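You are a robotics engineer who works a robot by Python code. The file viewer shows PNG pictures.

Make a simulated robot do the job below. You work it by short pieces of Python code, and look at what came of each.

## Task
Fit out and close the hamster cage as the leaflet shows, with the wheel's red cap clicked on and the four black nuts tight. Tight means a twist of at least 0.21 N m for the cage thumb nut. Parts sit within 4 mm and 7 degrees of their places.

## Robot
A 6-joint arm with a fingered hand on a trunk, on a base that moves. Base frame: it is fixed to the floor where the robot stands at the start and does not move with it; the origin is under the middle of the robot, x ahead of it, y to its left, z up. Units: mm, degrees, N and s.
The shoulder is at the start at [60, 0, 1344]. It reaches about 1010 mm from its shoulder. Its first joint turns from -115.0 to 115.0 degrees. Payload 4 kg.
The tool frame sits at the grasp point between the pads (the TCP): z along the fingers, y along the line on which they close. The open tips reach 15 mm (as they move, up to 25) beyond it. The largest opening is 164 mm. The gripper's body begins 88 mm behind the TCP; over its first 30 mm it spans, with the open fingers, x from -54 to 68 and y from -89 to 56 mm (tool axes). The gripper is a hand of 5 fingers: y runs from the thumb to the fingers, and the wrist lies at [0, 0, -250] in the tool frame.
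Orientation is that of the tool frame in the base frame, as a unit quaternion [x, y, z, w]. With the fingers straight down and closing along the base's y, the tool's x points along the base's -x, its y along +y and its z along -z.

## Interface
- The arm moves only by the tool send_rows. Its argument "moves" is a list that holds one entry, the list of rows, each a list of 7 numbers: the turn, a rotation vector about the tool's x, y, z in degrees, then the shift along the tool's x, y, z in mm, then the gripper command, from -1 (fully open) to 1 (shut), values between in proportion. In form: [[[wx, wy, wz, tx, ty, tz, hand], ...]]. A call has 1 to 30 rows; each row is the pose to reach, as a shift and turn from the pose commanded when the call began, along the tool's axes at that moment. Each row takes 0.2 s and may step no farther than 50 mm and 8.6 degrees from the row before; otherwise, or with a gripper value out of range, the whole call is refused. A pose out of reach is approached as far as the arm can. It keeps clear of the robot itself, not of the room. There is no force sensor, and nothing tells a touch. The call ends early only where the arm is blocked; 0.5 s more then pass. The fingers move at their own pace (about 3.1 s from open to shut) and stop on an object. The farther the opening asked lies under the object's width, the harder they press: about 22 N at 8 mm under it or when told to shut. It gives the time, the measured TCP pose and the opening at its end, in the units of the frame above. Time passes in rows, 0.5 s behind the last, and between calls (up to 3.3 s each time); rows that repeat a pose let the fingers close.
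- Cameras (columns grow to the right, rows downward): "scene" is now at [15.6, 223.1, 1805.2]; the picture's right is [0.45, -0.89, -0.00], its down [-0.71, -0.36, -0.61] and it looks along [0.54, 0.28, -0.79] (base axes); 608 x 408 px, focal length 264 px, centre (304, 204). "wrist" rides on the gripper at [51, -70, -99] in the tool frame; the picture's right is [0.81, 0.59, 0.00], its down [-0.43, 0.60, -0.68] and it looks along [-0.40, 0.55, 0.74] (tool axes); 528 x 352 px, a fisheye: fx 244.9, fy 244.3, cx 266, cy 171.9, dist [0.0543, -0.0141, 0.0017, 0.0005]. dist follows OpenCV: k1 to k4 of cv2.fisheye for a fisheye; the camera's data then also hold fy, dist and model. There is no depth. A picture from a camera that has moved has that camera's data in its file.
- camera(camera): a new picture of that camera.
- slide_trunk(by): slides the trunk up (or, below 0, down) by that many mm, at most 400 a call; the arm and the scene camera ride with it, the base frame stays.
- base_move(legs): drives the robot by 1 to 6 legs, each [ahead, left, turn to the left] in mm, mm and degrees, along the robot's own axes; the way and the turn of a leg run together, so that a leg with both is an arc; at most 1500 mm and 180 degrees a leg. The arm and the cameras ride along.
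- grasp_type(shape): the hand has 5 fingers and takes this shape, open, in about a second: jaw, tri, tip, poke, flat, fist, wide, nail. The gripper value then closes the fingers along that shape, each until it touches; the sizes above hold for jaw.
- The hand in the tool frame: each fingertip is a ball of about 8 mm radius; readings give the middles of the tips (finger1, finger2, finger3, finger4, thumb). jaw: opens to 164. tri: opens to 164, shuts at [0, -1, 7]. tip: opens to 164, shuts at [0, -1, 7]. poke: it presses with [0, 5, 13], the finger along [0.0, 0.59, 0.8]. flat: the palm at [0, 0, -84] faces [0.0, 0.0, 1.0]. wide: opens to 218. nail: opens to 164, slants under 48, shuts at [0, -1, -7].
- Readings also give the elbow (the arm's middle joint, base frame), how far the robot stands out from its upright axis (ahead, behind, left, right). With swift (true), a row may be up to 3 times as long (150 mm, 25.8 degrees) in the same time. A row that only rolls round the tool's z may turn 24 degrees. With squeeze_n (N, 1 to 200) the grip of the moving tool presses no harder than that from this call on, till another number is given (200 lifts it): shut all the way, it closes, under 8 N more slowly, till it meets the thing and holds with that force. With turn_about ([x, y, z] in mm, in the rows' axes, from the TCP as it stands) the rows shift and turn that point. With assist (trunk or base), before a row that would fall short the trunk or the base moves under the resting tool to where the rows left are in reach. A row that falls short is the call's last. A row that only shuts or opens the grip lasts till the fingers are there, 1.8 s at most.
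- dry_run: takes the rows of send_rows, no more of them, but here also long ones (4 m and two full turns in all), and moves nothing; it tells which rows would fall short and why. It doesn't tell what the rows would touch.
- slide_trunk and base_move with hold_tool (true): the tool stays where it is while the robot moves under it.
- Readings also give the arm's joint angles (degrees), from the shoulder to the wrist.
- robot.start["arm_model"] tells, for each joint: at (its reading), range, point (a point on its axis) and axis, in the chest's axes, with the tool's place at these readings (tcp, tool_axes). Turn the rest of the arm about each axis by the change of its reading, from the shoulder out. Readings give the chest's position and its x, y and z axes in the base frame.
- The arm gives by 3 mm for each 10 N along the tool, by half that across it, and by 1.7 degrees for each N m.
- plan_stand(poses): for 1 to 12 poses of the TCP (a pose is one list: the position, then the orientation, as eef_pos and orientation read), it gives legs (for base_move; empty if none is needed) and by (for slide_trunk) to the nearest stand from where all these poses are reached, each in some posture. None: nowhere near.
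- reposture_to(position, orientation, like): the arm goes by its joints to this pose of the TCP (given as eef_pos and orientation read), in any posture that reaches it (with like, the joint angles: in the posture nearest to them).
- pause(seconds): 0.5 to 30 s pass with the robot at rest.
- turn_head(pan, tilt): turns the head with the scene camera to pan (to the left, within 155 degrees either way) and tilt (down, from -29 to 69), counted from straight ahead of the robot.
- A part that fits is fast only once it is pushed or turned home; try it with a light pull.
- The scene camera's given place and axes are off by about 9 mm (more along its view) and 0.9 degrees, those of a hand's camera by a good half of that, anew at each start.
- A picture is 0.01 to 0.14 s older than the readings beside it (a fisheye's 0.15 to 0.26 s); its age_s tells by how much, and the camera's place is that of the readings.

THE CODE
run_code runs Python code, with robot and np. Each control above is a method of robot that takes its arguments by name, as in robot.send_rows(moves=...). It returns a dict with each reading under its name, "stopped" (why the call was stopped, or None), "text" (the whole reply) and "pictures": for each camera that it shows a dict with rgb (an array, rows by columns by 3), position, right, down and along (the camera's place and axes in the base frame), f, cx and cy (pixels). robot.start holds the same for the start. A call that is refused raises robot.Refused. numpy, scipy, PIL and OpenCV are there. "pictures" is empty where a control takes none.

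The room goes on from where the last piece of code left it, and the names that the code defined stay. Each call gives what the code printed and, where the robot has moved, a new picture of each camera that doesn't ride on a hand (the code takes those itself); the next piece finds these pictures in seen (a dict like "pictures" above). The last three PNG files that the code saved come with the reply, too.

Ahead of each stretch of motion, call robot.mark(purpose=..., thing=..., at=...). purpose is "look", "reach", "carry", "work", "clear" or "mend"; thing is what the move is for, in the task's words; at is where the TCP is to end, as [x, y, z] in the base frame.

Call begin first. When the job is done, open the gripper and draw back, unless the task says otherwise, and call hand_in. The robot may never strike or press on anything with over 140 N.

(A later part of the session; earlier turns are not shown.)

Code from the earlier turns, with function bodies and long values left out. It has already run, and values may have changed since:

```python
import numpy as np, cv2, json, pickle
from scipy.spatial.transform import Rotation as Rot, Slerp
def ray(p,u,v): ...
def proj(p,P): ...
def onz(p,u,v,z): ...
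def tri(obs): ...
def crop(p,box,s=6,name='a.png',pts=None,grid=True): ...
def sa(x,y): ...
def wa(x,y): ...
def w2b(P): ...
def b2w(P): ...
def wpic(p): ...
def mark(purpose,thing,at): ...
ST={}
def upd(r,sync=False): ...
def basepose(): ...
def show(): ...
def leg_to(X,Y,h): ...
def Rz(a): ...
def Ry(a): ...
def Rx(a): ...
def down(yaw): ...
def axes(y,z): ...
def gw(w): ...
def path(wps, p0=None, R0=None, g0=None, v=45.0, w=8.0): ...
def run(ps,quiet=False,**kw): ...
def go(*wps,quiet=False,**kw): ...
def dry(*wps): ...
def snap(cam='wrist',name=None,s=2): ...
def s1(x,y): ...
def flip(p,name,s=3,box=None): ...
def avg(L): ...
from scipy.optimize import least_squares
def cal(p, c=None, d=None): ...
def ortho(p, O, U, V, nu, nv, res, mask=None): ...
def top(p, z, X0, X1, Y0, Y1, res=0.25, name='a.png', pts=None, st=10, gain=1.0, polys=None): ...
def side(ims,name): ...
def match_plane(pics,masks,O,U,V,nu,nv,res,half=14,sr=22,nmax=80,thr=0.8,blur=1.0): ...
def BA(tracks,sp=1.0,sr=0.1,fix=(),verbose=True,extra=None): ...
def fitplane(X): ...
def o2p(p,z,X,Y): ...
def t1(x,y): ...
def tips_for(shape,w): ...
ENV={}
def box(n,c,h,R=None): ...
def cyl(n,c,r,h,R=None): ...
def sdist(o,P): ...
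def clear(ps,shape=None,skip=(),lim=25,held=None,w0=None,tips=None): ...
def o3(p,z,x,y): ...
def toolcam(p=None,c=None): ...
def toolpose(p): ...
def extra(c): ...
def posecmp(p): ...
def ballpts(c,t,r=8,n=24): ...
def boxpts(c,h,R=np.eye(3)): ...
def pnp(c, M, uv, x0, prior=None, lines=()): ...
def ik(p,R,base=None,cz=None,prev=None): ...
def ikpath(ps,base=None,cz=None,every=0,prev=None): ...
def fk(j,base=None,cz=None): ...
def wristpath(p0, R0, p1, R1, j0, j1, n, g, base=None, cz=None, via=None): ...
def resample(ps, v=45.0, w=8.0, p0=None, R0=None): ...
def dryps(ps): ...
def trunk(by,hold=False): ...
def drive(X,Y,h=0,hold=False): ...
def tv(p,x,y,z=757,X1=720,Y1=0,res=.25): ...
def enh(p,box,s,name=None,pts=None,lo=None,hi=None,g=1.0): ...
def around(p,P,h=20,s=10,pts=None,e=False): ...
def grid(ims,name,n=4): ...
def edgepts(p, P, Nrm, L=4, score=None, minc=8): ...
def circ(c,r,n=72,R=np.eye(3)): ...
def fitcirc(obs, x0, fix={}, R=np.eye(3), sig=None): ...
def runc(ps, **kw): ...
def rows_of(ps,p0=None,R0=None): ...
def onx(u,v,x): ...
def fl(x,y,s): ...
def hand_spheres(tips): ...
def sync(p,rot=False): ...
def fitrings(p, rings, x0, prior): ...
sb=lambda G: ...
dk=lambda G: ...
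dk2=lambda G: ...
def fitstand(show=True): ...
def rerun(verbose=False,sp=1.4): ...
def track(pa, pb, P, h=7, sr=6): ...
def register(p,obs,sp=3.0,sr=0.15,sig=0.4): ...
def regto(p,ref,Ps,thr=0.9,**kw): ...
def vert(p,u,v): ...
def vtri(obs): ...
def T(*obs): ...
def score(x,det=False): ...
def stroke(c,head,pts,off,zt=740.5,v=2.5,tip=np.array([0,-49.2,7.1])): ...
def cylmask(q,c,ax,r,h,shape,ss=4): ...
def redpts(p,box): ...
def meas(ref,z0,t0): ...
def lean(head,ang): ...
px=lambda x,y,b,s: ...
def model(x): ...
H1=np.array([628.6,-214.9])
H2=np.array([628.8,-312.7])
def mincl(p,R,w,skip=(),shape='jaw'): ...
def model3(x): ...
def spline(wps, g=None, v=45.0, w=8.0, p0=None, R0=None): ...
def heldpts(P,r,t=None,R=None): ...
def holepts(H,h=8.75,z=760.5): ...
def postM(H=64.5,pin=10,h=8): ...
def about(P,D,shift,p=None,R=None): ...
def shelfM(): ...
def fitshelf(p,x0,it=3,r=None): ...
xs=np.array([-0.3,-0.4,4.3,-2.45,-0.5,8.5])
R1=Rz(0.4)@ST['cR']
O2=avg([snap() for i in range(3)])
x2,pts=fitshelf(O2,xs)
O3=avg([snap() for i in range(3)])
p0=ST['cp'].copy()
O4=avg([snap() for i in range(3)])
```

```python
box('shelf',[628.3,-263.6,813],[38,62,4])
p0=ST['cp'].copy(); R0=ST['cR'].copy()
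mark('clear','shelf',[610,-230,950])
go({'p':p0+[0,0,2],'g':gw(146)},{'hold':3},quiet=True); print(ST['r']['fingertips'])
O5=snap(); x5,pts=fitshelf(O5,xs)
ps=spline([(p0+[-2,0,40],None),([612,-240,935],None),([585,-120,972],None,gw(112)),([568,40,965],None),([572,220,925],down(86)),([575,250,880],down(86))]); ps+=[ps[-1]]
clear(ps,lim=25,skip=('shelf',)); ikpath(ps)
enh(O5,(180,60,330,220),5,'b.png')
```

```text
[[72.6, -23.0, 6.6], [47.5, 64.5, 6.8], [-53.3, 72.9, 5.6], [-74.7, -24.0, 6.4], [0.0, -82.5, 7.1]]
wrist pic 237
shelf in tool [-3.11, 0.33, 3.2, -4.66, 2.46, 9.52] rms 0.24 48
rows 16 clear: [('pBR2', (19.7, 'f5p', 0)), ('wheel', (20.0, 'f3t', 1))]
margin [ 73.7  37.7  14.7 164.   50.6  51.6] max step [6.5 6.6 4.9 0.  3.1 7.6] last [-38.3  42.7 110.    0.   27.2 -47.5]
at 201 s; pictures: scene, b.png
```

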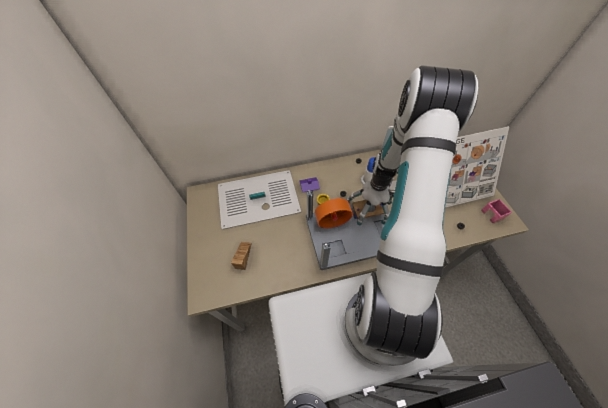

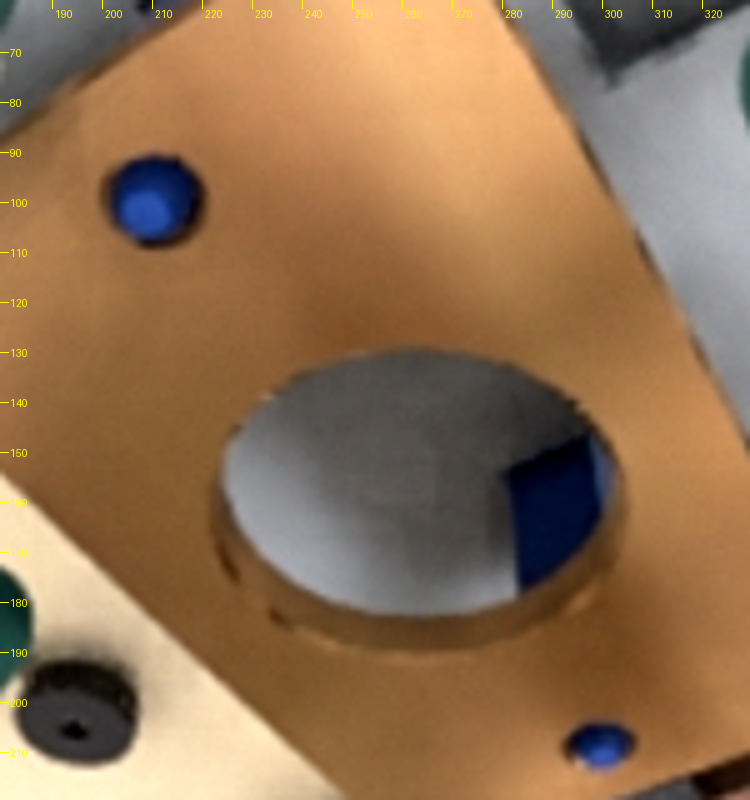

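```python
runc(ps[:3]); O6=snap()
mark('reach','stairs',[590,250,765]); run(ps[3:])
P1=avg([snap() for i in range(4)]); posecmp(P1)
flip(O6,'b.png',2); flip(P1,'a.png',2.5)
```

```text
t 201.8 p [ 604.7 -230.9  940.2] cmd [ 608.3 -229.9  943.2] rot err [ 0.1  0.1 -0.1] w 126.6 J [23.4, 30.6, 0.0, 119.6, 0.2, 29.8, -117.8] base [134.3 -53.8   0.2] chest z 1238.1 stopped None
wrist pic 238
t 205.8 p [573.5 249.  879.7] cmd [575. 250. 880.] rot err [ 0.1 -0.1  0.1] w 112.9 J [-38.1, 42.5, 0.0, 110.3, 0.0, 27.1, -47.6] base [134.3 -53.8   0.2] chest z 1239.4 stopped None
wrist pic 239
wrist pic 240
wrist pic 241
wrist pic 242
239 true [575.1 248.9 880.7] -cmd [ 0.1 -1.1  0.7] -read [ 1.6 -0.1  1. ] rot-cmd [ 0.   0.1 -0. ]
at 206 s; pictures: scene, b.png, a.png
```

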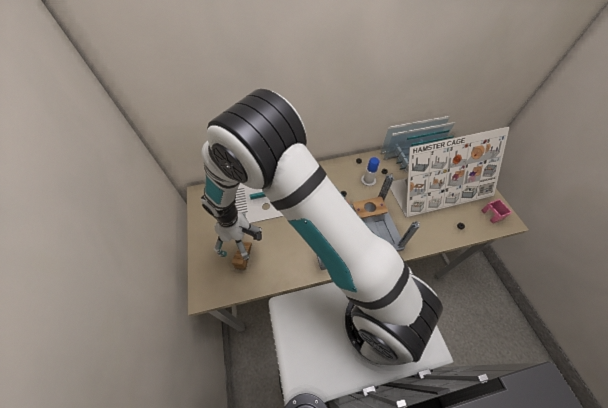

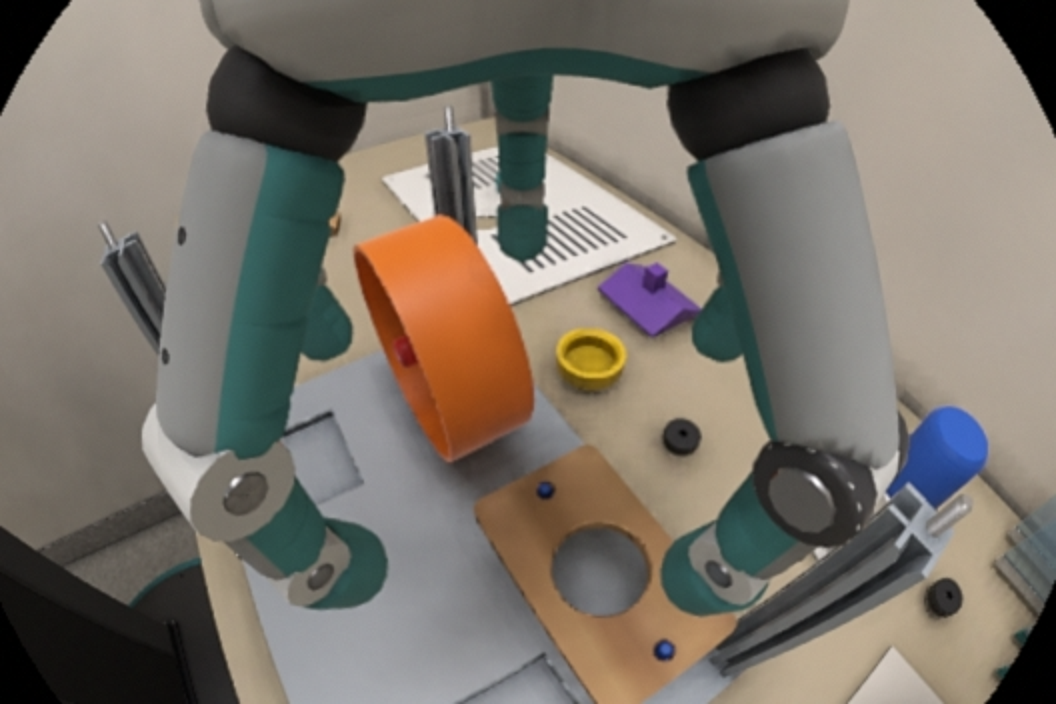

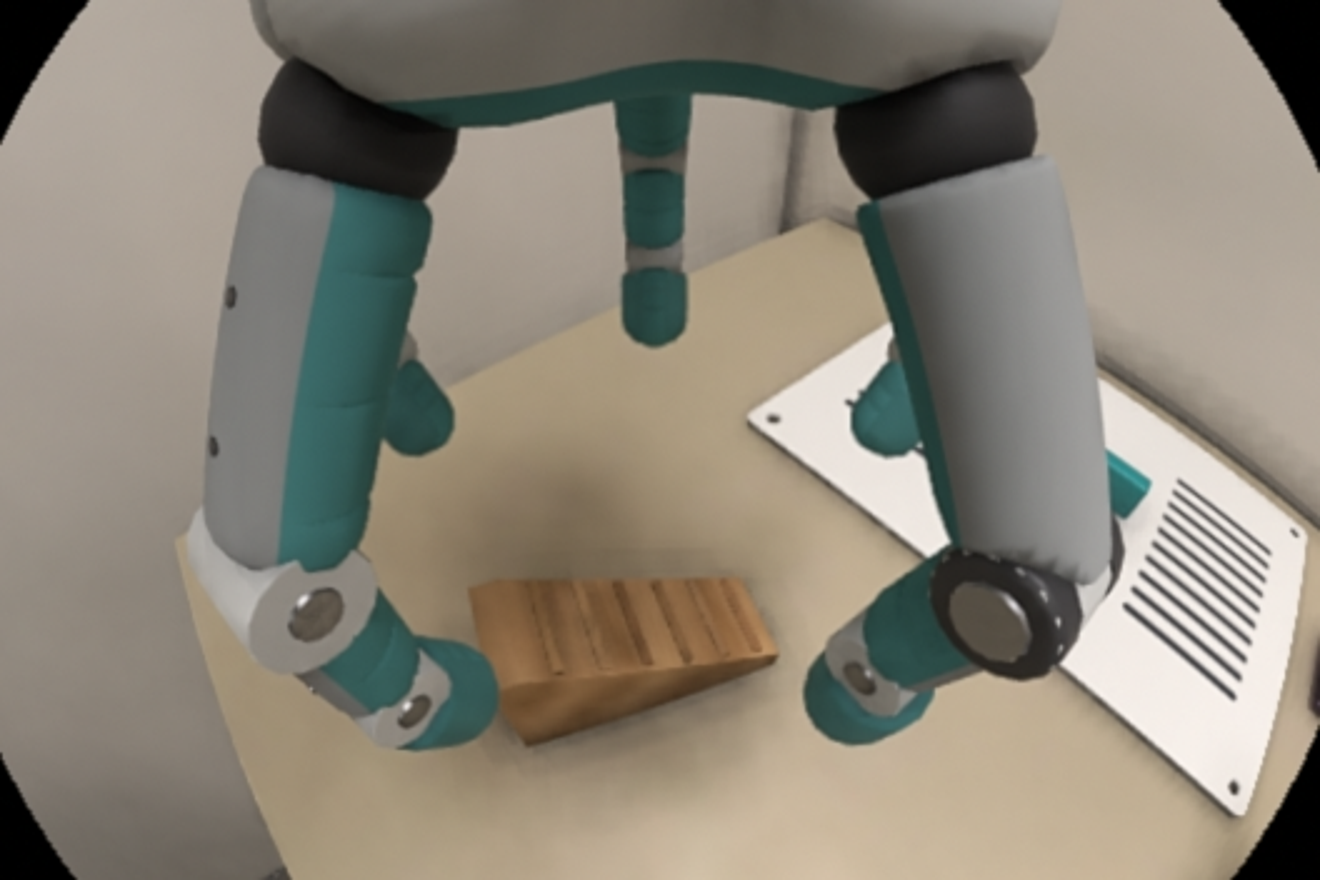

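```python
crop(P1,(205,45,350,130),9,'a.png')
side([top(O6,816.5,580,680,-335,-190,0.2,None,pts=[H1,H2]),top(O6,760.5,560,640,-335,-255,0.2,None,pts=[[590.7,-277]])],'b.png')
```

```text
at 206 s; pictures: a.png, b.png
```

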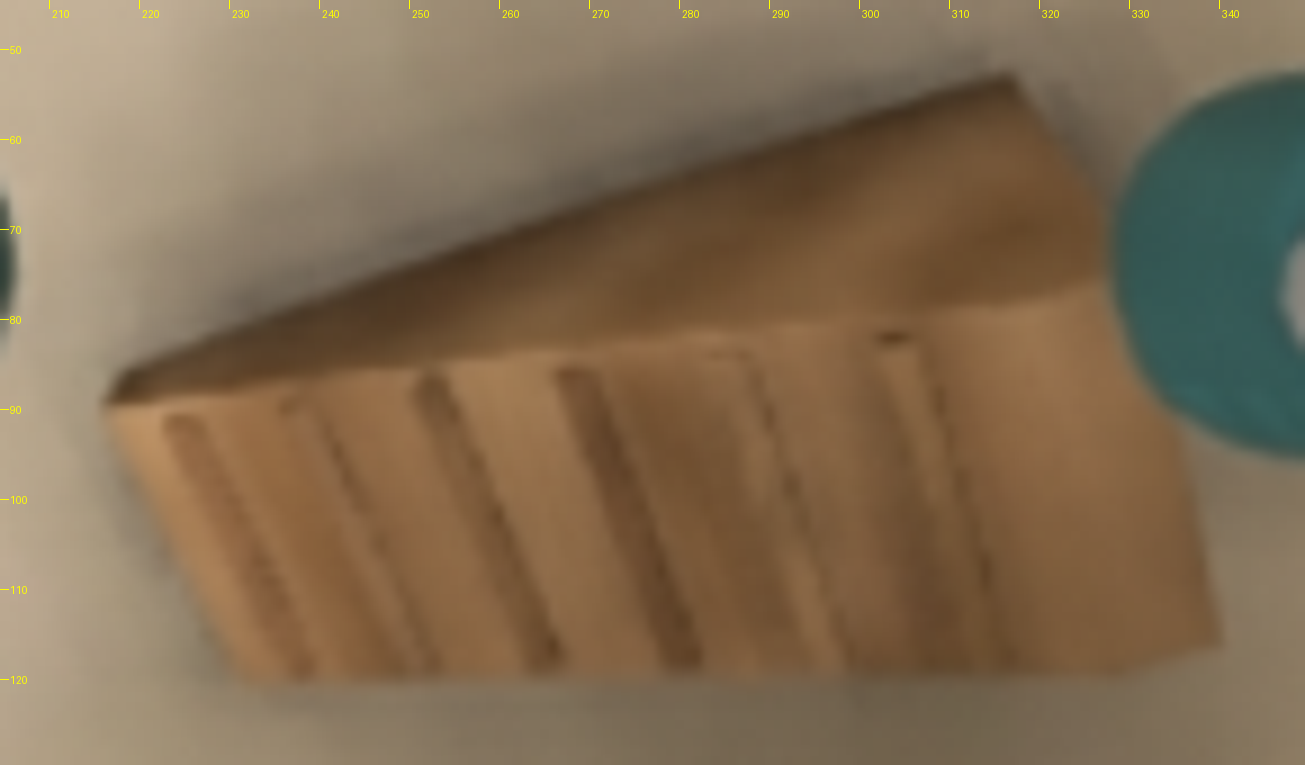

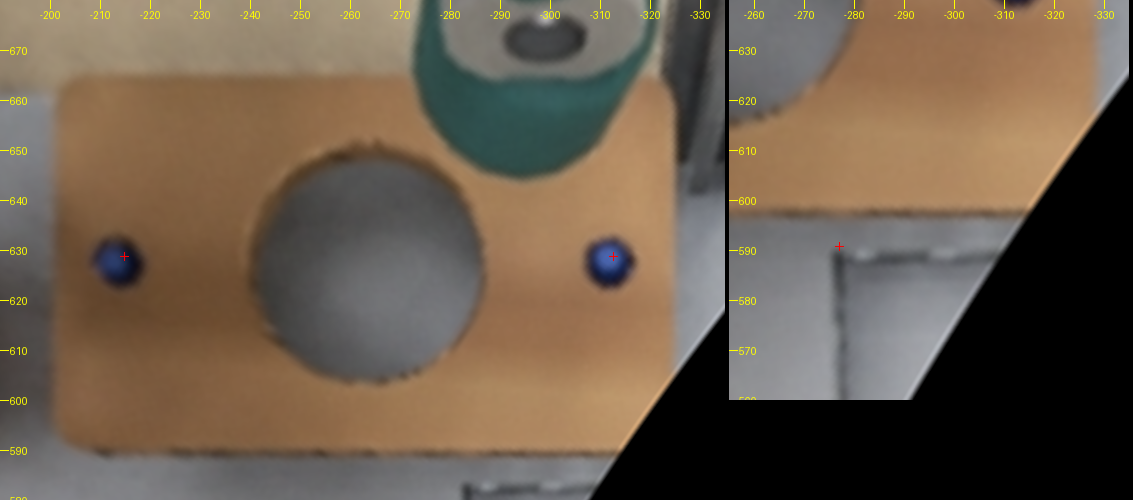

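```python
b=(205,45); c=cal(P1)
uvs=[px(*q,b,9) for q in[(1014,70),(128,372),(104,405),(243,685),(1225,645),(1128,675),(1020,302)]]
def stM(L,W,H,h0,fl_): # origin: high end, bottom, middle; x toward the low end
    return np.array([[0,-W/2,0],[L,-W/2,0],[L,-W/2,h0],[L,W/2,h0],[0,W/2,H],[fl_,W/2,H],[fl_,-W/2,H]])
f=lambda x:(proj(c,stM(*x[3:])@Rz(x[2]).T+[x[0],x[1],740.5])-uvs).ravel()
s=least_squares(f,[530,275,-22,107,40,55,6,8]); print(s.x,s.fun); SX=s.x.copy()
print(np.sqrt(np.diag(np.linalg.inv(s.jac.T@s.jac)))*.4)
```

```text
[525.8 278.7 -19.8 107.3  39.6  63.5  11.   10.6] [-0.2 -0.1 -0.8 -0.2  0.2  0.4  0.6 -0.1  0.1  0.1 -0.9 -0.1  0.8 -0. ]
[0.3 0.5 0.2 0.5 0.4 0.9 1.1 0.3]
at 206 s; pictures: none, as the robot has not moved
```

```python
box('pFR',[460,-338,840],[8,12,100]); box('pFR2',[464,-342,840],[12,8,100]); box('shelf',[628.5,-263.8,812.5],[38,62,4])
STG=np.array([588.6,-298.6,753.5])  # stairs origin when placed
for yawp in(0,-72,72):
  for s_ in(58,62,66):
    o=[]
    for lh,la in((0,0),(90,4),(90,7),(60,4),(120,5)):
        R=lean(lh,la)@down(yawp); p=STG+[-s_,0,22]-R[:,2]*7
        o.append((lh,la,mincl(p,R,94,skip=('stairs','floor','table'))))
    print(yawp,s_,o)
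```

```text
0 58 [(0, 0, (-4.6, 'shelf', 'f2m')), (90, 4, (-5.7, 'shelf', 'f2m')), (90, 7, (-5.8, 'shelf', 'f2m')), (60, 4, (-7.3, 'shelf', 'f2m')), (120, 5, (-3.3, 'shelf', 'f2m'))]
0 62 [(0, 0, (-1.1, 'shelf', 'f2m')), (90, 4, (-1.7, 'shelf', 'f2m')), (90, 7, (-1.9, 'shelf', 'f2p')), (60, 4, (-3.3, 'shelf', 'f2m')), (120, 5, (0.5, 'shelf', 'f2m'))]
0 66 [(0, 0, (2.4, 'pFR2', 'palm')), (90, 4, (2.2, 'shelf', 'f2m')), (90, 7, (1.5, 'shelf', 'f2p')), (60, 4, (0.4, 'shelf', 'f2p')), (120, 5, (4.4, 'shelf', 'f2m'))]
-72 58 [(0, 0, (-4.6, 'shelf', 'f1m')), (90, 4, (-5.7, 'shelf', 'f1m')), (90, 7, (-5.8, 'shelf', 'f1m')), (60, 4, (-7.3, 'shelf', 'f1m')), (120, 5, (-3.3, 'shelf', 'f1m'))]
-72 62 [(0, 0, (-1.1, 'shelf', 'f1m')), (90, 4, (-1.7, 'shelf', 'f1m')), (90, 7, (-1.9, 'shelf', 'f1p')), (60, 4, (-3.3, 'shelf', 'f1m')), (120, 5, (0.5, 'shelf', 'f1m'))]
-72 66 [(0, 0, (2.7, 'shelf', 'f1m')), (90, 4, (2.2, 'shelf', 'f1m')), (90, 7, (1.5, 'shelf', 'f1p')), (60, 4, (0.4, 'shelf', 'f1p')), (120, 5, (3.6, 'pFR2', 'palm'))]
72 58 [(0, 0, (-16.3, 'pFR2', 'cam')), (90, 4, (-21.5, 'pFR2', 'cam')), (90, 7, (-21.5, 'pFR2', 'cam')), (60, 4, (-22.7, 'pFR2', 'cam')), (120, 5, (-19.9, 'pFR', 'cam'))]
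72 62 [(0, 0, (-16.3, 'pFR2', 'cam')), (90, 4, (-18.1, 'pFR', 'cam')), (90, 7, (-17.5, 'pFR2', 'cam')), (60, 4, (-21.7, 'pFR2', 'cam')), (120, 5, (-15.9, 'pFR', 'cam'))]
72 66 [(0, 0, (-16.3, 'pFR2', 'cam')), (90, 4, (-17.9, 'pFR', 'cam')), (90, 7, (-14.6, 'pFR', 'cam')), (60, 4, (-17.7, 'pFR2', 'cam')), (120, 5, (-11.9, 'pFR2', 'cam'))]
at 206 s; pictures: none, as the robot has not moved
```

```python
res=[]
for yawp in(0,-72):
  for s_ in(62,64,66,68):
    for lh in(90,105,120,135):
      for la in(3,5,7):
        R=lean(lh,la)@down(yawp); p=STG+[-s_,0,23+2]-R[:,2]*7
        a=mincl(p,R,92,skip=('stairs','floor','table','pFR','pFR2')); b_=mincl(p+[-2,0,3],R,70,skip=('stairs','floor','table','shelf'))
        res.append((min(a[0],b_[0]),yawp,s_,lh,la,a,b_))
for r in sorted(res,reverse=True)[:14]: print(r)
```

```text
(6.2, 0, 68, 105, 7, (6.2, 'shelf', 'f2m'), (6.5, 'pFR2', 'palm'))
(5.5, -72, 68, 105, 7, (6.2, 'shelf', 'f1m'), (5.5, 'pFR2', 'palm'))
(4.8, 0, 68, 90, 5, (4.8, 'shelf', 'f2m'), (6.3, 'pFR', 'palm'))
(4.8, -72, 68, 90, 5, (4.8, 'shelf', 'f1m'), (5.1, 'pFR2', 'palm'))
(4.6, 0, 68, 90, 7, (4.6, 'shelf', 'f2m'), (9.3, 'pFR', 'palm'))
(4.6, 0, 66, 120, 7, (6.1, 'shelf', 'f2m'), (4.6, 'pFR2', 'palm'))
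(4.6, -72, 68, 90, 7, (4.6, 'shelf', 'f1m'), (8.0, 'pFR2', 'palm'))
(4.4, 0, 68, 105, 5, (6.1, 'shelf', 'f2m'), (4.4, 'pFR', 'palm'))
(4.3, 0, 66, 105, 7, (4.3, 'shelf', 'f2m'), (7.9, 'pFR', 'palm'))
(4.3, -72, 66, 105, 7, (4.3, 'shelf', 'f1m'), (6.7, 'pFR2', 'palm'))
(4.2, 0, 64, 120, 7, (4.2, 'shelf', 'f2m'), (6.0, 'pFR', 'palm'))
(4.2, -72, 64, 120, 7, (4.2, 'shelf', 'f1m'), (4.8, 'pFR2', 'palm'))
(4.1, 0, 66, 105, 5, (4.1, 'shelf', 'f2m'), (5.7, 'pFR', 'palm'))
(4.1, -72, 66, 105, 5, (4.1, 'shelf', 'f1m'), (4.5, 'pFR2', 'palm'))
at 206 s; pictures: none, as the robot has not moved
```

```python
so=np.array([SX[0],SX[1],740.5]); syaw=SX[2]; D=180-syaw-360
Rp=lean(110,7)@down(-72); Rg=Rz(-D)@Rp
pg=so+Rz(syaw)@[66,0,21]-Rg[:,2]*7; print(pg,D)
ps=spline([(pg+[0,0,62],Rg,gw(104)),(pg+[0,0.5,0],Rg)],v=32); ps+=[ps[-1]]
clear(ps,skip=('stairs',)); runc(ps)
P2=avg([snap() for i in range(3)]); posecmp(P2)
Ms=stM(*SX[3:]); flip(P2,'a.png',2); crop(P2,(150,70,400,240),5,'b.png',pts=proj(cal(P2),Ms@Rz(syaw).T+so))
```

```text
[587.9 255.5 768.4] -160.21345721196244
rows 5 clear: [('table', (5.5, 'f5t', 4))]
t 207.1 p [587.7 256.8 767.4] cmd [587.9 256.  768.4] rot err [-0.1 -0.  -0.2] w 103.9 J [-35.0, 58.7, 0.0, 103.5, 22.5, 14.8, -74.3] base [134.3 -53.8   0.2] chest z 1239.4 stopped None
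wrist pic 243
wrist pic 244
wrist pic 245
243 true [587.1 256.2 766.5] -cmd [-0.7  0.3 -2. ] -read [-0.6 -0.6 -0.9] rot-cmd [-0.1 -0.1 -0.3]
at 207 s; pictures: scene, a.png, b.png
```

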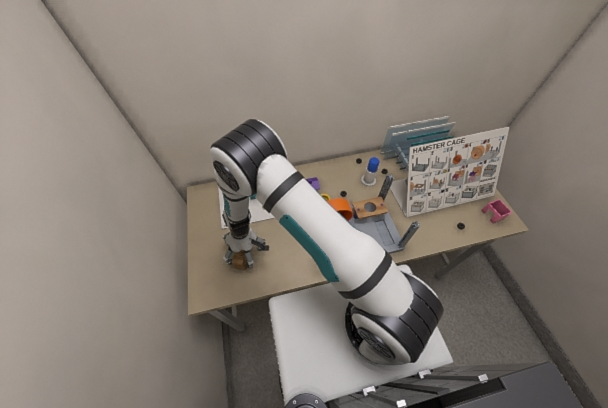

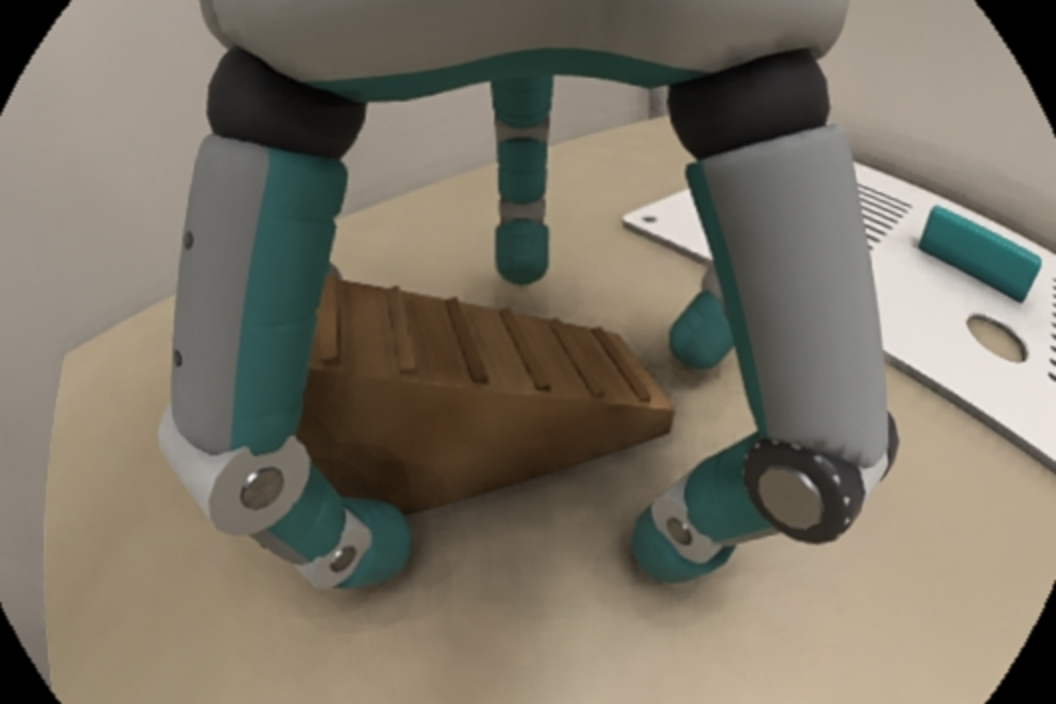

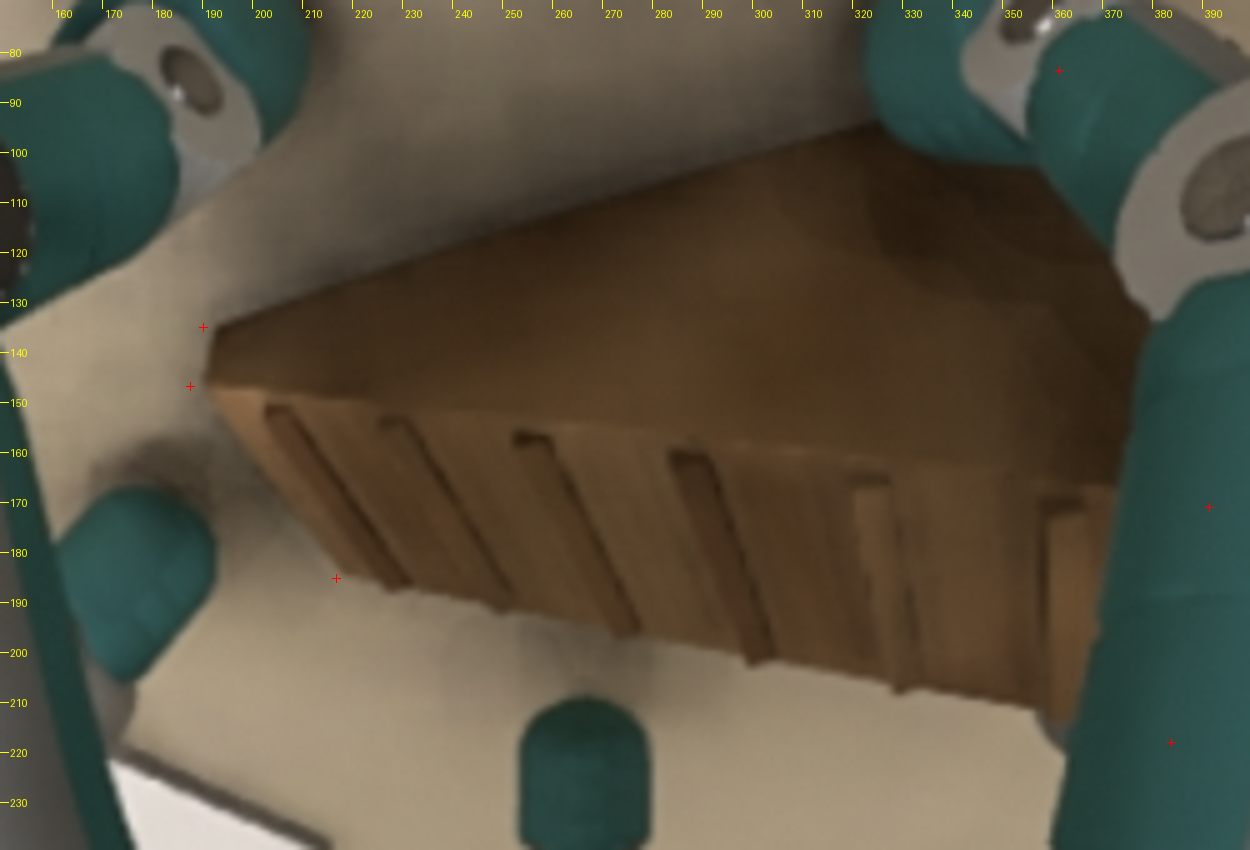

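```python
go({'p':ST['cp']+[-0.5,0,1.3],'g':1.0},{'hold':8},squeeze_n=10)
print(ST['r']['fingertips'])
P3=avg([snap() for i in range(3)]); posecmp(P3)
crop(P3,(150,70,400,240),5,'b.png',pts=proj(cal(P3),Ms@Rz(syaw).T+so))
```

```text
t 209.6 p [587.1 254.7 769. ] cmd [587.4 256.  769.7] rot err [-0.3 -0.1 -0.2] w 50.8 J [-35.0, 58.4, 0.0, 103.7, 22.4, 14.8, -74.1] base [134.3 -53.8   0.2] chest z 1239.4 stopped None
[[44.7, -14.8, 6.5], [27.0, 36.6, 7.2], [-17.6, 24.6, 7.3], [-37.1, -11.9, 7.6], [0.3, -27.7, 7.0]]
wrist pic 246
wrist pic 247
wrist pic 248
246 true [587.  254.7 768.1] -cmd [-0.3 -1.3 -1.7] -read [-0.1 -0.1 -0.9] rot-cmd [-0.2 -0.  -0.4]
at 210 s; pictures: scene, b.png
```

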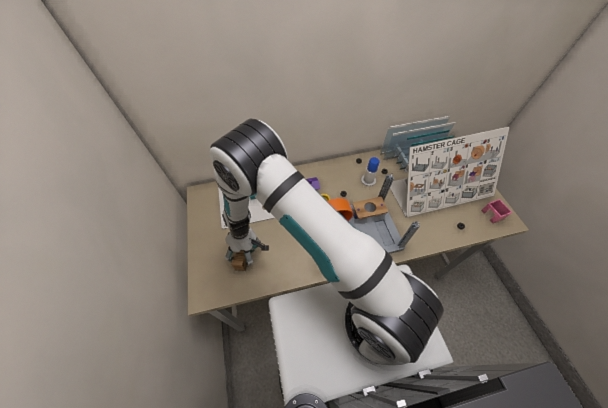

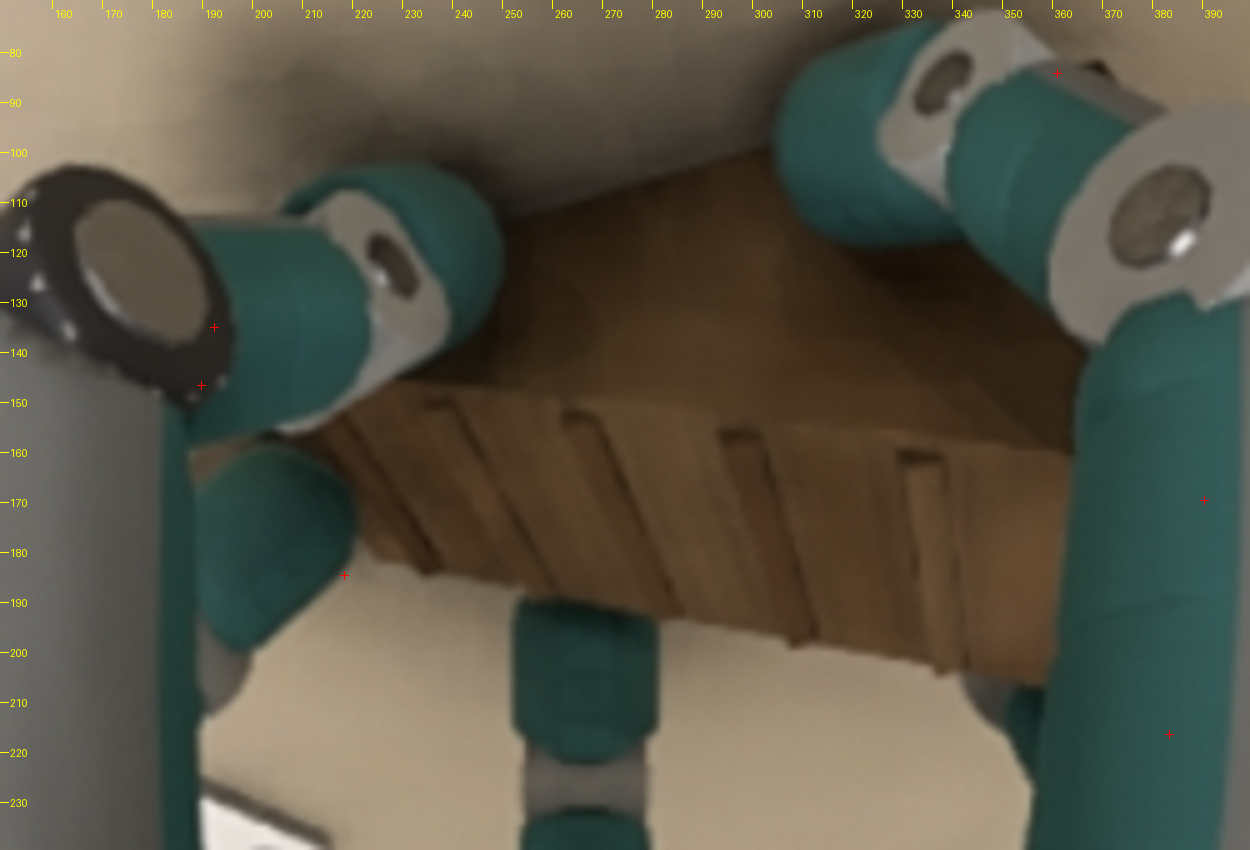

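```python
mark('carry','stairs',[520,-298,783])
p0=ST['cp'].copy()
go({'p':p0+[0,0,10]},{'p':p0+[0,0,45],'v':18})
print(ST['r']['fingertips'])
P4=avg([snap() for i in range(3)]); posecmp(P4)
enh(P4,(150,70,400,240),5,'b.png')
```

```text
t 210.7 p [585.2 257.4 812.2] cmd [587.4 256.  814.7] rot err [-0.2 -0.1 -0.3] w 49.2 J [-35.3, 52.0, 0.0, 107.4, 19.0, 17.3, -70.3] base [134.3 -53.8   0.2] chest z 1239.3 stopped None
[[38.2, -15.2, 5.4], [20.6, 33.3, 5.6], [-13.3, 22.4, 6.2], [-33.9, -9.4, 5.7], [-1.0, -25.8, 6.1]]
wrist pic 249
wrist pic 250
wrist pic 251
249 true [584.9 256.4 812.1] -cmd [-2.5  0.4 -2.6] -read [-0.3 -1.  -0.1] rot-cmd [-0.2 -0.1 -0.3]
at 211 s; pictures: scene, b.png
```

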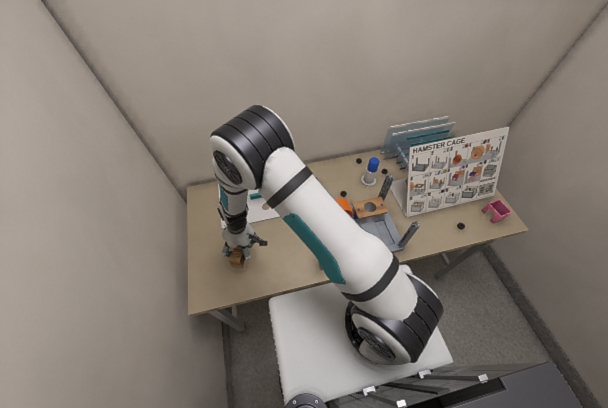

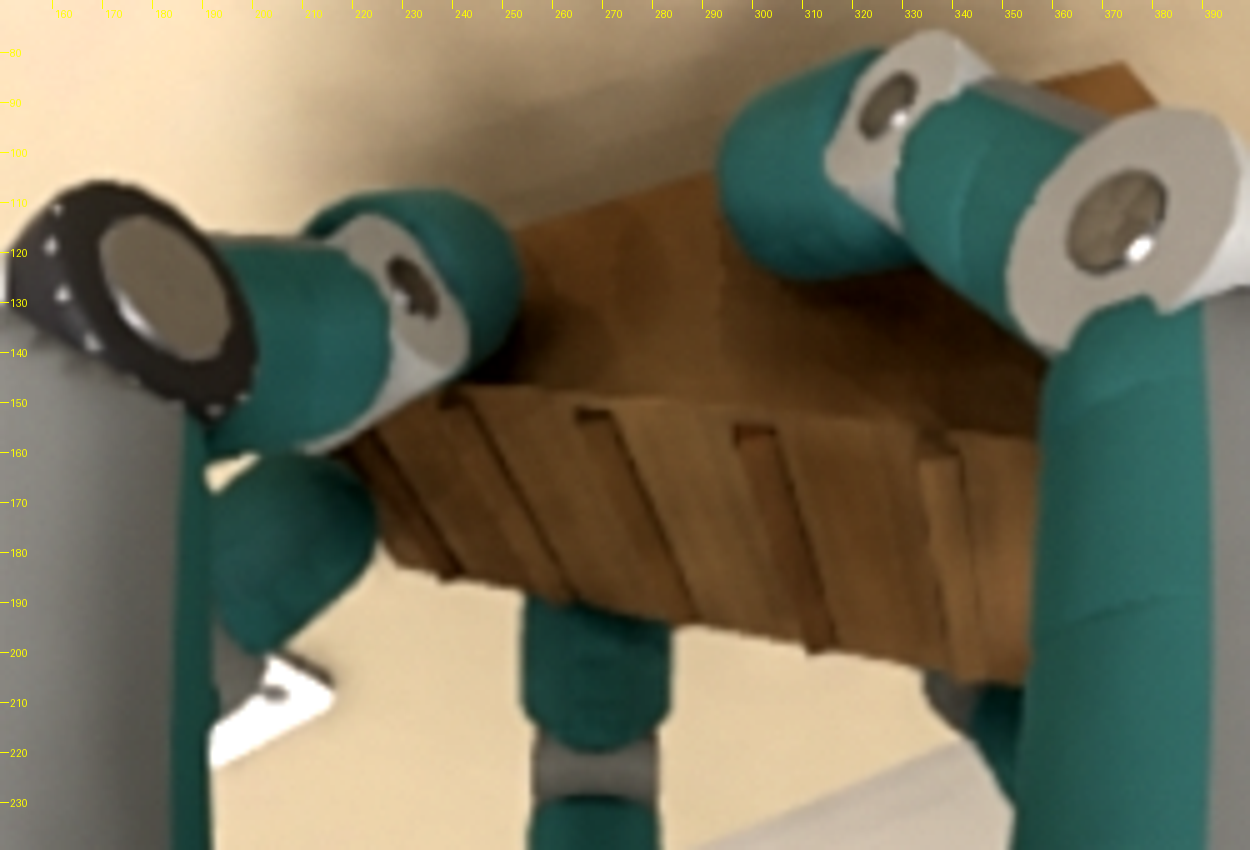

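```python
b=(150,70); c1=cal(P1); c2=cal(P2)
def lineres(c,A,B,pxs):
    a=A-c['position']; b_=B-c['position']; n=np.cross(a,b_); n/=np.linalg.norm(n); pxs=np.array(pxs); return ray(c,pxs[:,0],pxs[:,1])@n*245
def f(x):
    W=stM(*x[3:8])@Rz(x[2]).T+[x[0],x[1],740.5]; W2=W+x[8:11]
    return np.concatenate([(proj(c1,W)-uvs).ravel(),(proj(c2,W2[1:4])-[px(*q,b,5) for q in[(216,326),(205,385),(342,573)]]).ravel(),
      lineres(c2,W2[0],W2[1],[px(870,123,b,5),px(520,227,b,5)]),lineres(c2,W2[2],W2[6],[px(640,434,b,5),px(1000,475,b,5)]),lineres(c2,W2[3],W2[5],[px(570,622,b,5),px(1000,703,b,5)]),x[8:11]/2.5])
s=least_squares(f,list(SX)+[0,0,0]); print(s.x,np.abs(s.fun).max()); SX2=s.x.copy(); Ms=stM(*SX2[3:8])
so2=np.array([SX2[0],SX2[1],740.5])+SX2[8:11]; R2s=Rz(SX2[2])
def onslope(q,h=0):
    o=R2s.T@(c2['position']-so2); d=R2s.T@ray(c2,*px(*q,b,5)); n=np.cross(Ms[3]-Ms[2],Ms[6]-Ms[2]); n/=np.linalg.norm(n); n*=np.sign(n[2])
    return o+d*((Ms[2]@n+h-o@n)/(d@n))
TR=np.array([onslope(q) for q in[(513,432),(669,452)]]+[onslope(q,2.5) for q in[(748,666),(895,693)]]); print(TR)
def fitstairs(p,pts,lines,x0):
    return pnp(cal(p),np.vstack([Ms[[0,3]],TR]),[px(*q,b,5) for q in pts],x0,lines=[(Ms[i],Ms[j],[px(*q,b,5) for q in L]) for (i,j),L in zip([(0,1),(2,6),(3,5)],lines)])
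Rk,tk=fitstairs(P4,[(1122,62),(398,565),(575,408),(734,424),(807,655),(953,681)],[[(520,228),(712,172)],[(560,388),(800,410),(1020,436)],[(500,588),(740,635),(990,682)]],[0,0,-20,520,280,785])
t,R=toolpose(P4); st_t=R.T@(tk-t); st_R=R.T@Rk; print(Rk.T@(t+R[:,2]*7-tk), np.degrees(Rot.from_matrix(Rz(20)@Rk).as_rotvec()))
```

```text
[525.8 278.7 -19.8 107.3  39.2  63.4  11.   10.6  -0.5   1.3  -1. ] 0.9170163403026663
[[ 69.1 -17.3  31.7]
 [ 53.8 -17.1  40. ]
 [ 53.7  17.3  42.9]
 [ 38.4  16.9  51.2]]
pose [  2.81   0.71 -19.14 516.01 282.82 786.54] +- [0.28 0.23 0.25 0.23 0.36 0.36] res [ 0.3  0.4 -0.3  0.3 -0.2 -0.4 -0.4 -0.1 -0.2 -0.1  0.6 -0.1  0.2 -0.  -0.3 -0.5  0.1  0.2  0.3  0.4]
[73.1 -0.7 20.2] [2.6 1.2 0.9]
at 211 s; pictures: none, as the robot has not moved
```

```python
tp=np.array(ST['r']['fingertips']); del ENV['stairs']
heldS=np.array([[*(st_t+st_R@[x,y,z]),4] for x,zs in((4,(4,30,59)),(30,(4,46)),(55,(4,33)),(80,(4,19)),(103,(4,8))) for y in(-15.6,15.6) for z in zs])
def sthand(o,Rw): 
    Rh=Rw@st_R.T; return np.array(o,float)-Rh@st_t,Rh
for rx,ry in((0,0),(-2.6,0),(-2.6,1.5),(-4,1.5)):
    ph,Rh=sthand(STG+[-0.5,0,2],Rx(rx)@Ry(ry)@Rz(180))
    print(rx,ry,ph); clear([(ph,Rh,1)],tips=tp,lim=12,held=heldS); clear([(ph,Rh,1)],tips=tips_for('jaw',92),lim=12)
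```

```text
0 0 [ 514.9 -297.4  782.6]
rows 1 clear: [('floor', (-3.5, 'held', 0)), ('pFR2', (0.4, 'palm', 0)), ('pFR', (1.9, 'palm', 0)), ('shelf', (2.4, 'held', 0))]
rows 1 clear: [('pFR2', (0.4, 'palm', 0)), ('pFR', (1.9, 'palm', 0)), ('floor', (4.3, 'f5t', 0)), ('shelf', (10.2, 'f1p', 0))]
-2.6 0 [ 514.9 -296.2  782.6]
rows 1 clear: [('floor', (-4.2, 'held', 0)), ('shelf', (2.4, 'held', 0)), ('pFR', (4.8, 'palm', 0)), ('pFR2', (5.6, 'palm', 0))]
rows 1 clear: [('floor', (1.9, 'f5t', 0)), ('pFR', (4.8, 'palm', 0)), ('pFR2', (5.4, 'f3p', 0)), ('shelf', (9.4, 'f1p', 0))]
-2.6 1.5 [ 515.6 -296.1  784.5]
rows 1 clear: [('floor', (-4.1, 'held', 0)), ('shelf', (0.9, 'held', 0)), ('pFR2', (7.5, 'palm', 0)), ('pFR', (7.8, 'palm', 0))]
rows 1 clear: [('floor', (4.2, 'f5t', 0)), ('pFR2', (7.2, 'f3p', 0)), ('pFR', (7.8, 'palm', 0)), ('shelf', (7.8, 'f1p', 0))]
-4 1.5 [ 515.6 -295.4  784.4]
rows 1 clear: [('floor', (-4.5, 'held', 0)), ('shelf', (0.9, 'held', 0)), ('pFR2', (9.3, 'f3p', 0)), ('pFR', (9.6, 'palm', 0))]
rows 1 clear: [('floor', (2.9, 'f5t', 0)), ('pFR2', (6.7, 'f3p', 0)), ('shelf', (7.4, 'f1p', 0)), ('pFR', (9.6, 'palm', 0))]
at 211 s; pictures: none, as the robot has not moved
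```

```python
STG=np.array([588.3,-299.3,753.5]); Rw=Rx(-2.6)@Ry(0.8)@Rz(180)
ph,Rh=sthand(STG+[-4,5,7+9],Rw); ph=ph+[1.5,0.5,2]
R0=ST['cR']; Dz=lambda a:Rz(a)@R0
ps=spline([([583,250,880],Dz(-8)),([572,150,965],Dz(-38)),([566,-20,990],Dz(-80)),([555,-170,975],Dz(-125)),(ph+[8,28,130],Rh),(ph+[0,12,55],Rh),(ph,Rh)],v=42); ps+=[ps[-1]]
clear(ps,held=heldS,tips=tp,lim=25); ikpath(ps)
```

```text
rows 25 clear: [('shelf', (4.3, 'held', 23)), ('pFR2', (6.1, 'f3p', 22)), ('pFR', (7.6, 'palm', 24)), ('floor', (11.8, 'held', 23))]
margin [ 76.8  30.8   7.8 109.7  58.4  78.4] max step [ 4.7  7.3  4.6 17.7  5.1 16.8] last [ 33.5  48.7 123.9 -54.3   6.5  93.6]
at 211 s; pictures: none, as the robot has not moved
```

```python
runc(ps); print(ST['r']['fingertips'])
Q1=avg([snap() for i in range(4)]); posecmp(Q1); flip(Q1,'a.png',2.5)
t,R=toolpose(Q1); print('stairs origin',t+R@st_t)
REC=np.array([[590.7,-277,760.5],[478.9,-277.6,760.5],[478.9,-322,760.5],[590.7,-321.5,760.5]])
enh(Q1,(150,50,400,240),5,'b.png',pts=proj(cal(Q1),np.vstack([REC,Ms@(R@st_R).T+t+R@st_t])))
```

```text
t 216.9 p [ 511.5 -291.8  795.8] cmd [ 513.  -291.3  799.6] rot err [ 0.  -0.  -0.2] w 48.9 J [33.6, 49.0, 0.0, 123.8, -56.3, 6.3, 95.8] base [134.3 -53.8   0.2] chest z 1238.5 stopped None
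[[37.2, -14.2, 6.3], [21.6, 32.4, 6.2], [-14.7, 20.8, 6.1], [-34.9, -12.1, 6.1], [-0.6, -27.1, 5.9]]
wrist pic 252
wrist pic 253
wrist pic 254
wrist pic 255
252 true [ 511.4 -292.8  795.5] -cmd [-1.5 -1.4 -4. ] -read [-0.1 -0.9 -0.3] rot-cmd [ 0.1 -0.  -0.1]
stairs origin [ 584.3 -295.4  767.5]
at 217 s; pictures: scene, a.png, b.png
```

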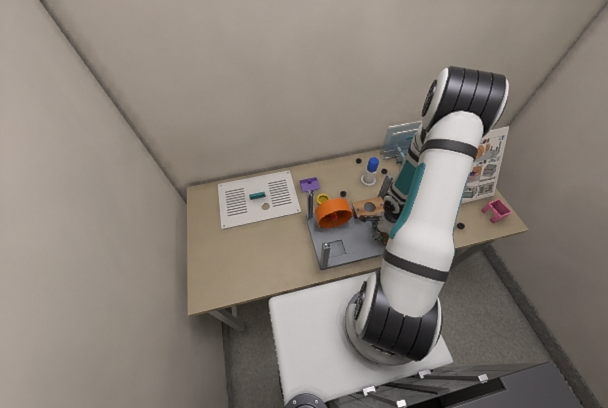

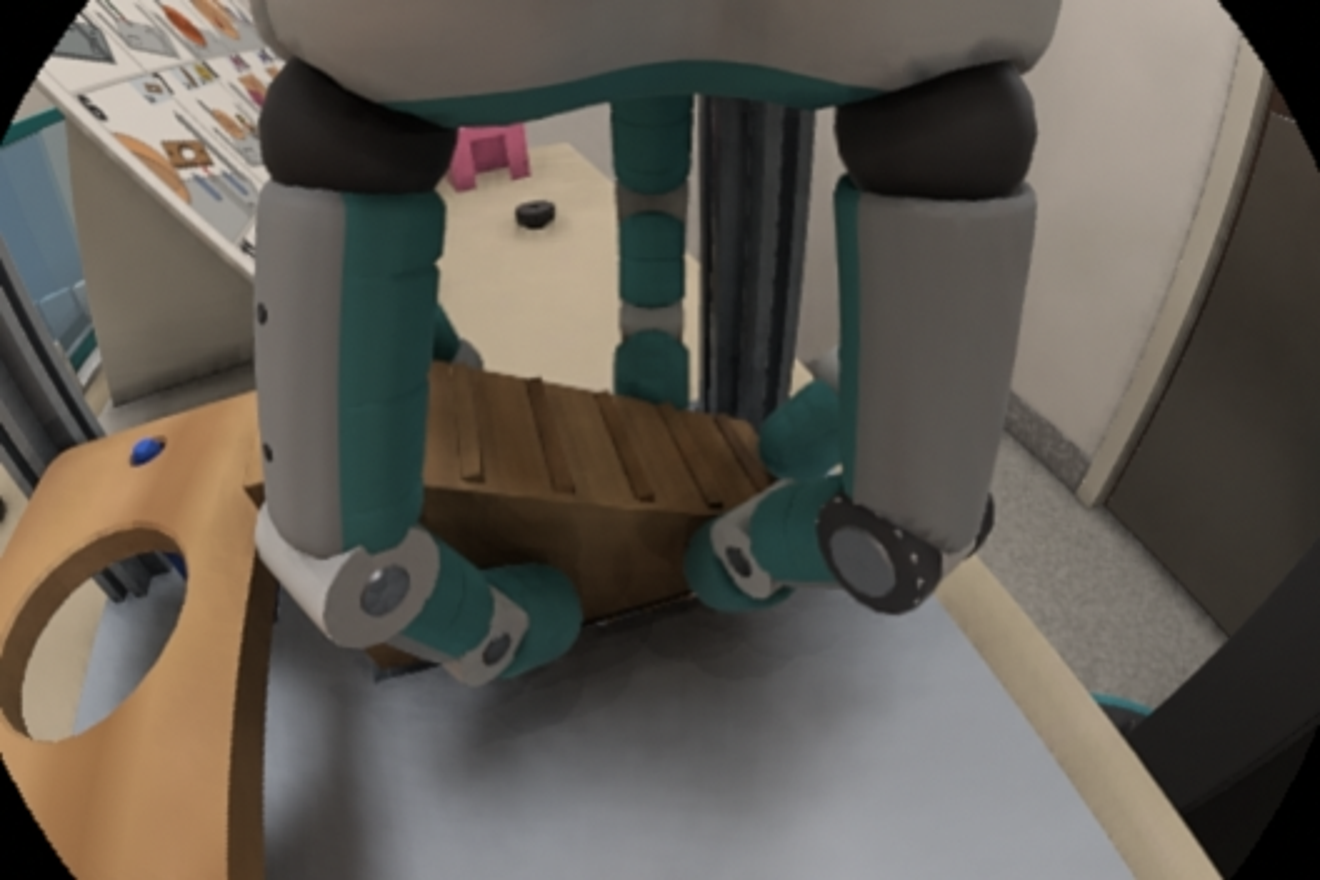

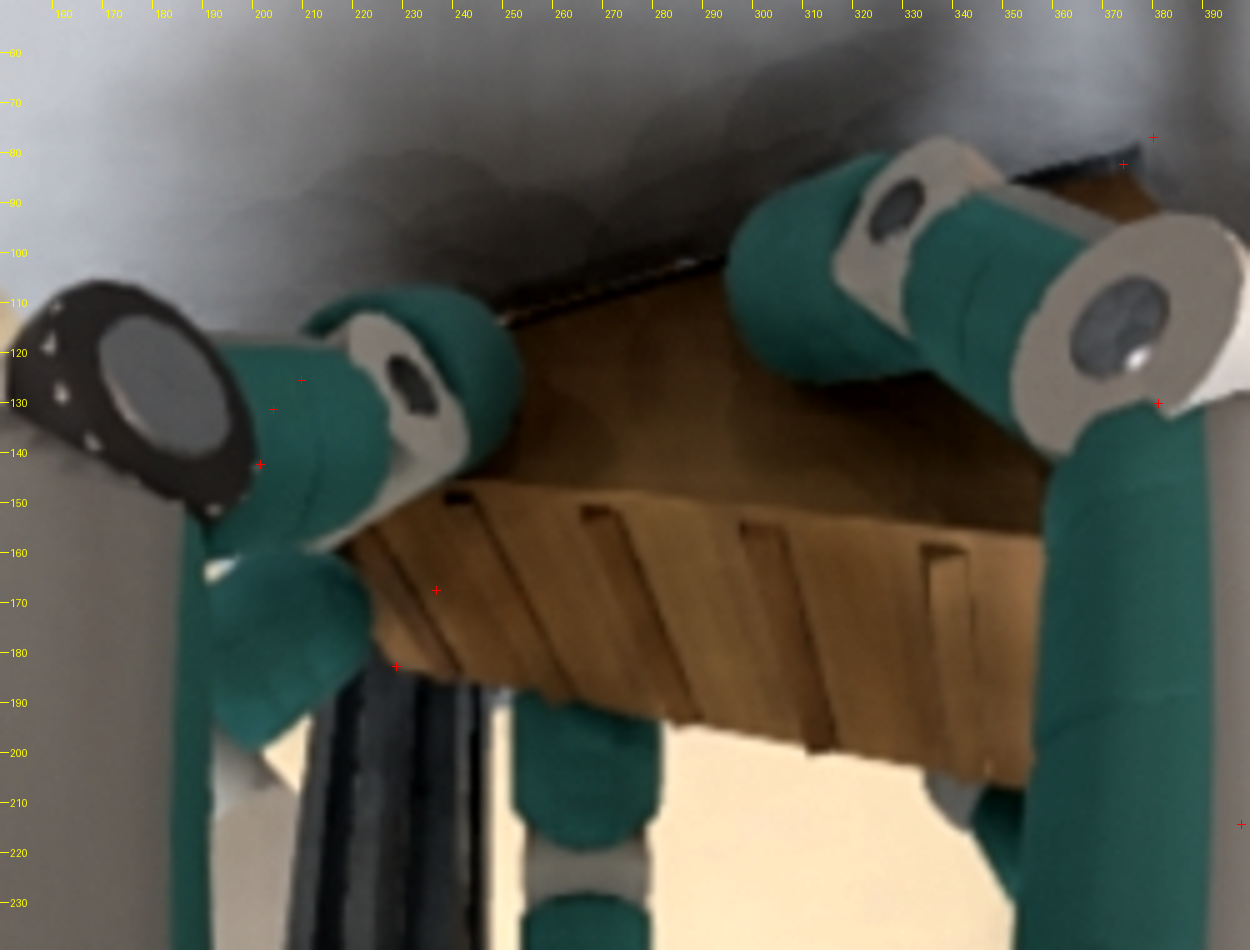

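```python
b=(150,50); c=cal(Q1)
Rk,tk=fitstairs(Q1,[(1130,166),(395,665),(581,505),(740,521),(807,754),(955,780)],[[(530,326),(720,272)],[(560,486),(800,510),(1020,534)],[(500,686),(740,734),(990,783)]],[0,0,179,584,-295,767.])
print(np.degrees(Rot.from_matrix(Rk@Rz(180)).as_rotvec()))
print('rc',onz(c,*px(1142,144,b,5),760.5),'edge',onz(c,*px(500,313,b,5),760.5),onz(c,*px(720,252,b,5),760.5))
print('shelf front edge',[onz(c,*fl(x,y,2.5),816.5).round(1) for x,y in((229,850),(233,720),(247,590))])
print('stairs corners',(Ms@Rk.T+tk).round(1))
```

```text
pose [   1.27    4.25  179.08  584.62 -296.18  767.52] +- [0.38 0.41 0.25 0.17 0.39 0.36] res [-0.3  0.6  0.1 -0.1 -0.3 -0.3 -0.3  0.2  0.2  0.1  0.7  0.4 -0.2 -0.2  0.  -0.  -0.1  0.   0.1  0.4]
[-2.7  0.8 -0.9]
rc [ 589.1 -277.6  760.5] edge [ 507.  -277.2  760.5] [ 535.3 -277.7  760.5]
shelf front edge [array([ 589.8, -220.7,  816.5]), array([ 590.1, -239.8,  816.5]), array([ 590.4, -263.9,  816.5])]
stairs corners [[ 584.9 -276.6  766.6]
 [ 477.7 -274.9  768.1]
 [ 477.8 -274.4  779. ]
 [ 477.2 -313.6  780.9]
 [ 585.2 -312.7  831.8]
 [ 574.7 -312.6  831.9]
 [ 575.3 -273.4  830.1]]
at 217 s; pictures: none, as the robot has not moved
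```

```python
t,R=toolpose(Q1); st_t=R.T@(tk-t); st_R=R.T@Rk
cen=ST['cp']+(tk+Rk@[53.6,0,0]-t)
p1,R1=about(cen,Rz(1.1)@Rx(0.7),[2.2,-4.4,-3])
go({'p':p1,'R':R1},{'p':p1+[0,0,-10],'v':3.4,'hold':1})
Q2=avg([snap() for i in range(3)]); posecmp(Q2); print(ST['r']['fingertips'])
t,R=toolpose(Q2); print('stairs origin',t+R@st_t)
enh(Q2,(150,50,400,240),5,'b.png',pts=proj(cal(Q2),np.vstack([Ms@(R@st_R).T+t+R@st_t])))
```

```text
t 218.4 p [ 514.3 -296.4  784.4] cmd [ 515.2 -296.4  786.6] rot err [0.1 0.1 0. ] w 48.8 J [34.5, 51.0, 0.0, 122.1, -52.3, 5.6, 89.5] base [134.3 -53.8   0.2] chest z 1238.5 stopped None
wrist pic 256
wrist pic 257
wrist pic 258
256 true [ 513.9 -297.8  784.3] -cmd [-1.3 -1.4 -2.3] -read [-0.4 -1.5 -0.1] rot-cmd [ 0.1 -0.   0.1]
[[37.2, -14.2, 6.3], [21.6, 32.4, 6.2], [-15.0, 22.9, 6.2], [-34.0, -10.8, 5.6], [-0.1, -25.6, 6.6]]
stairs origin [ 587.1 -299.2  756.3]
at 218 s; pictures: scene, b.png
```

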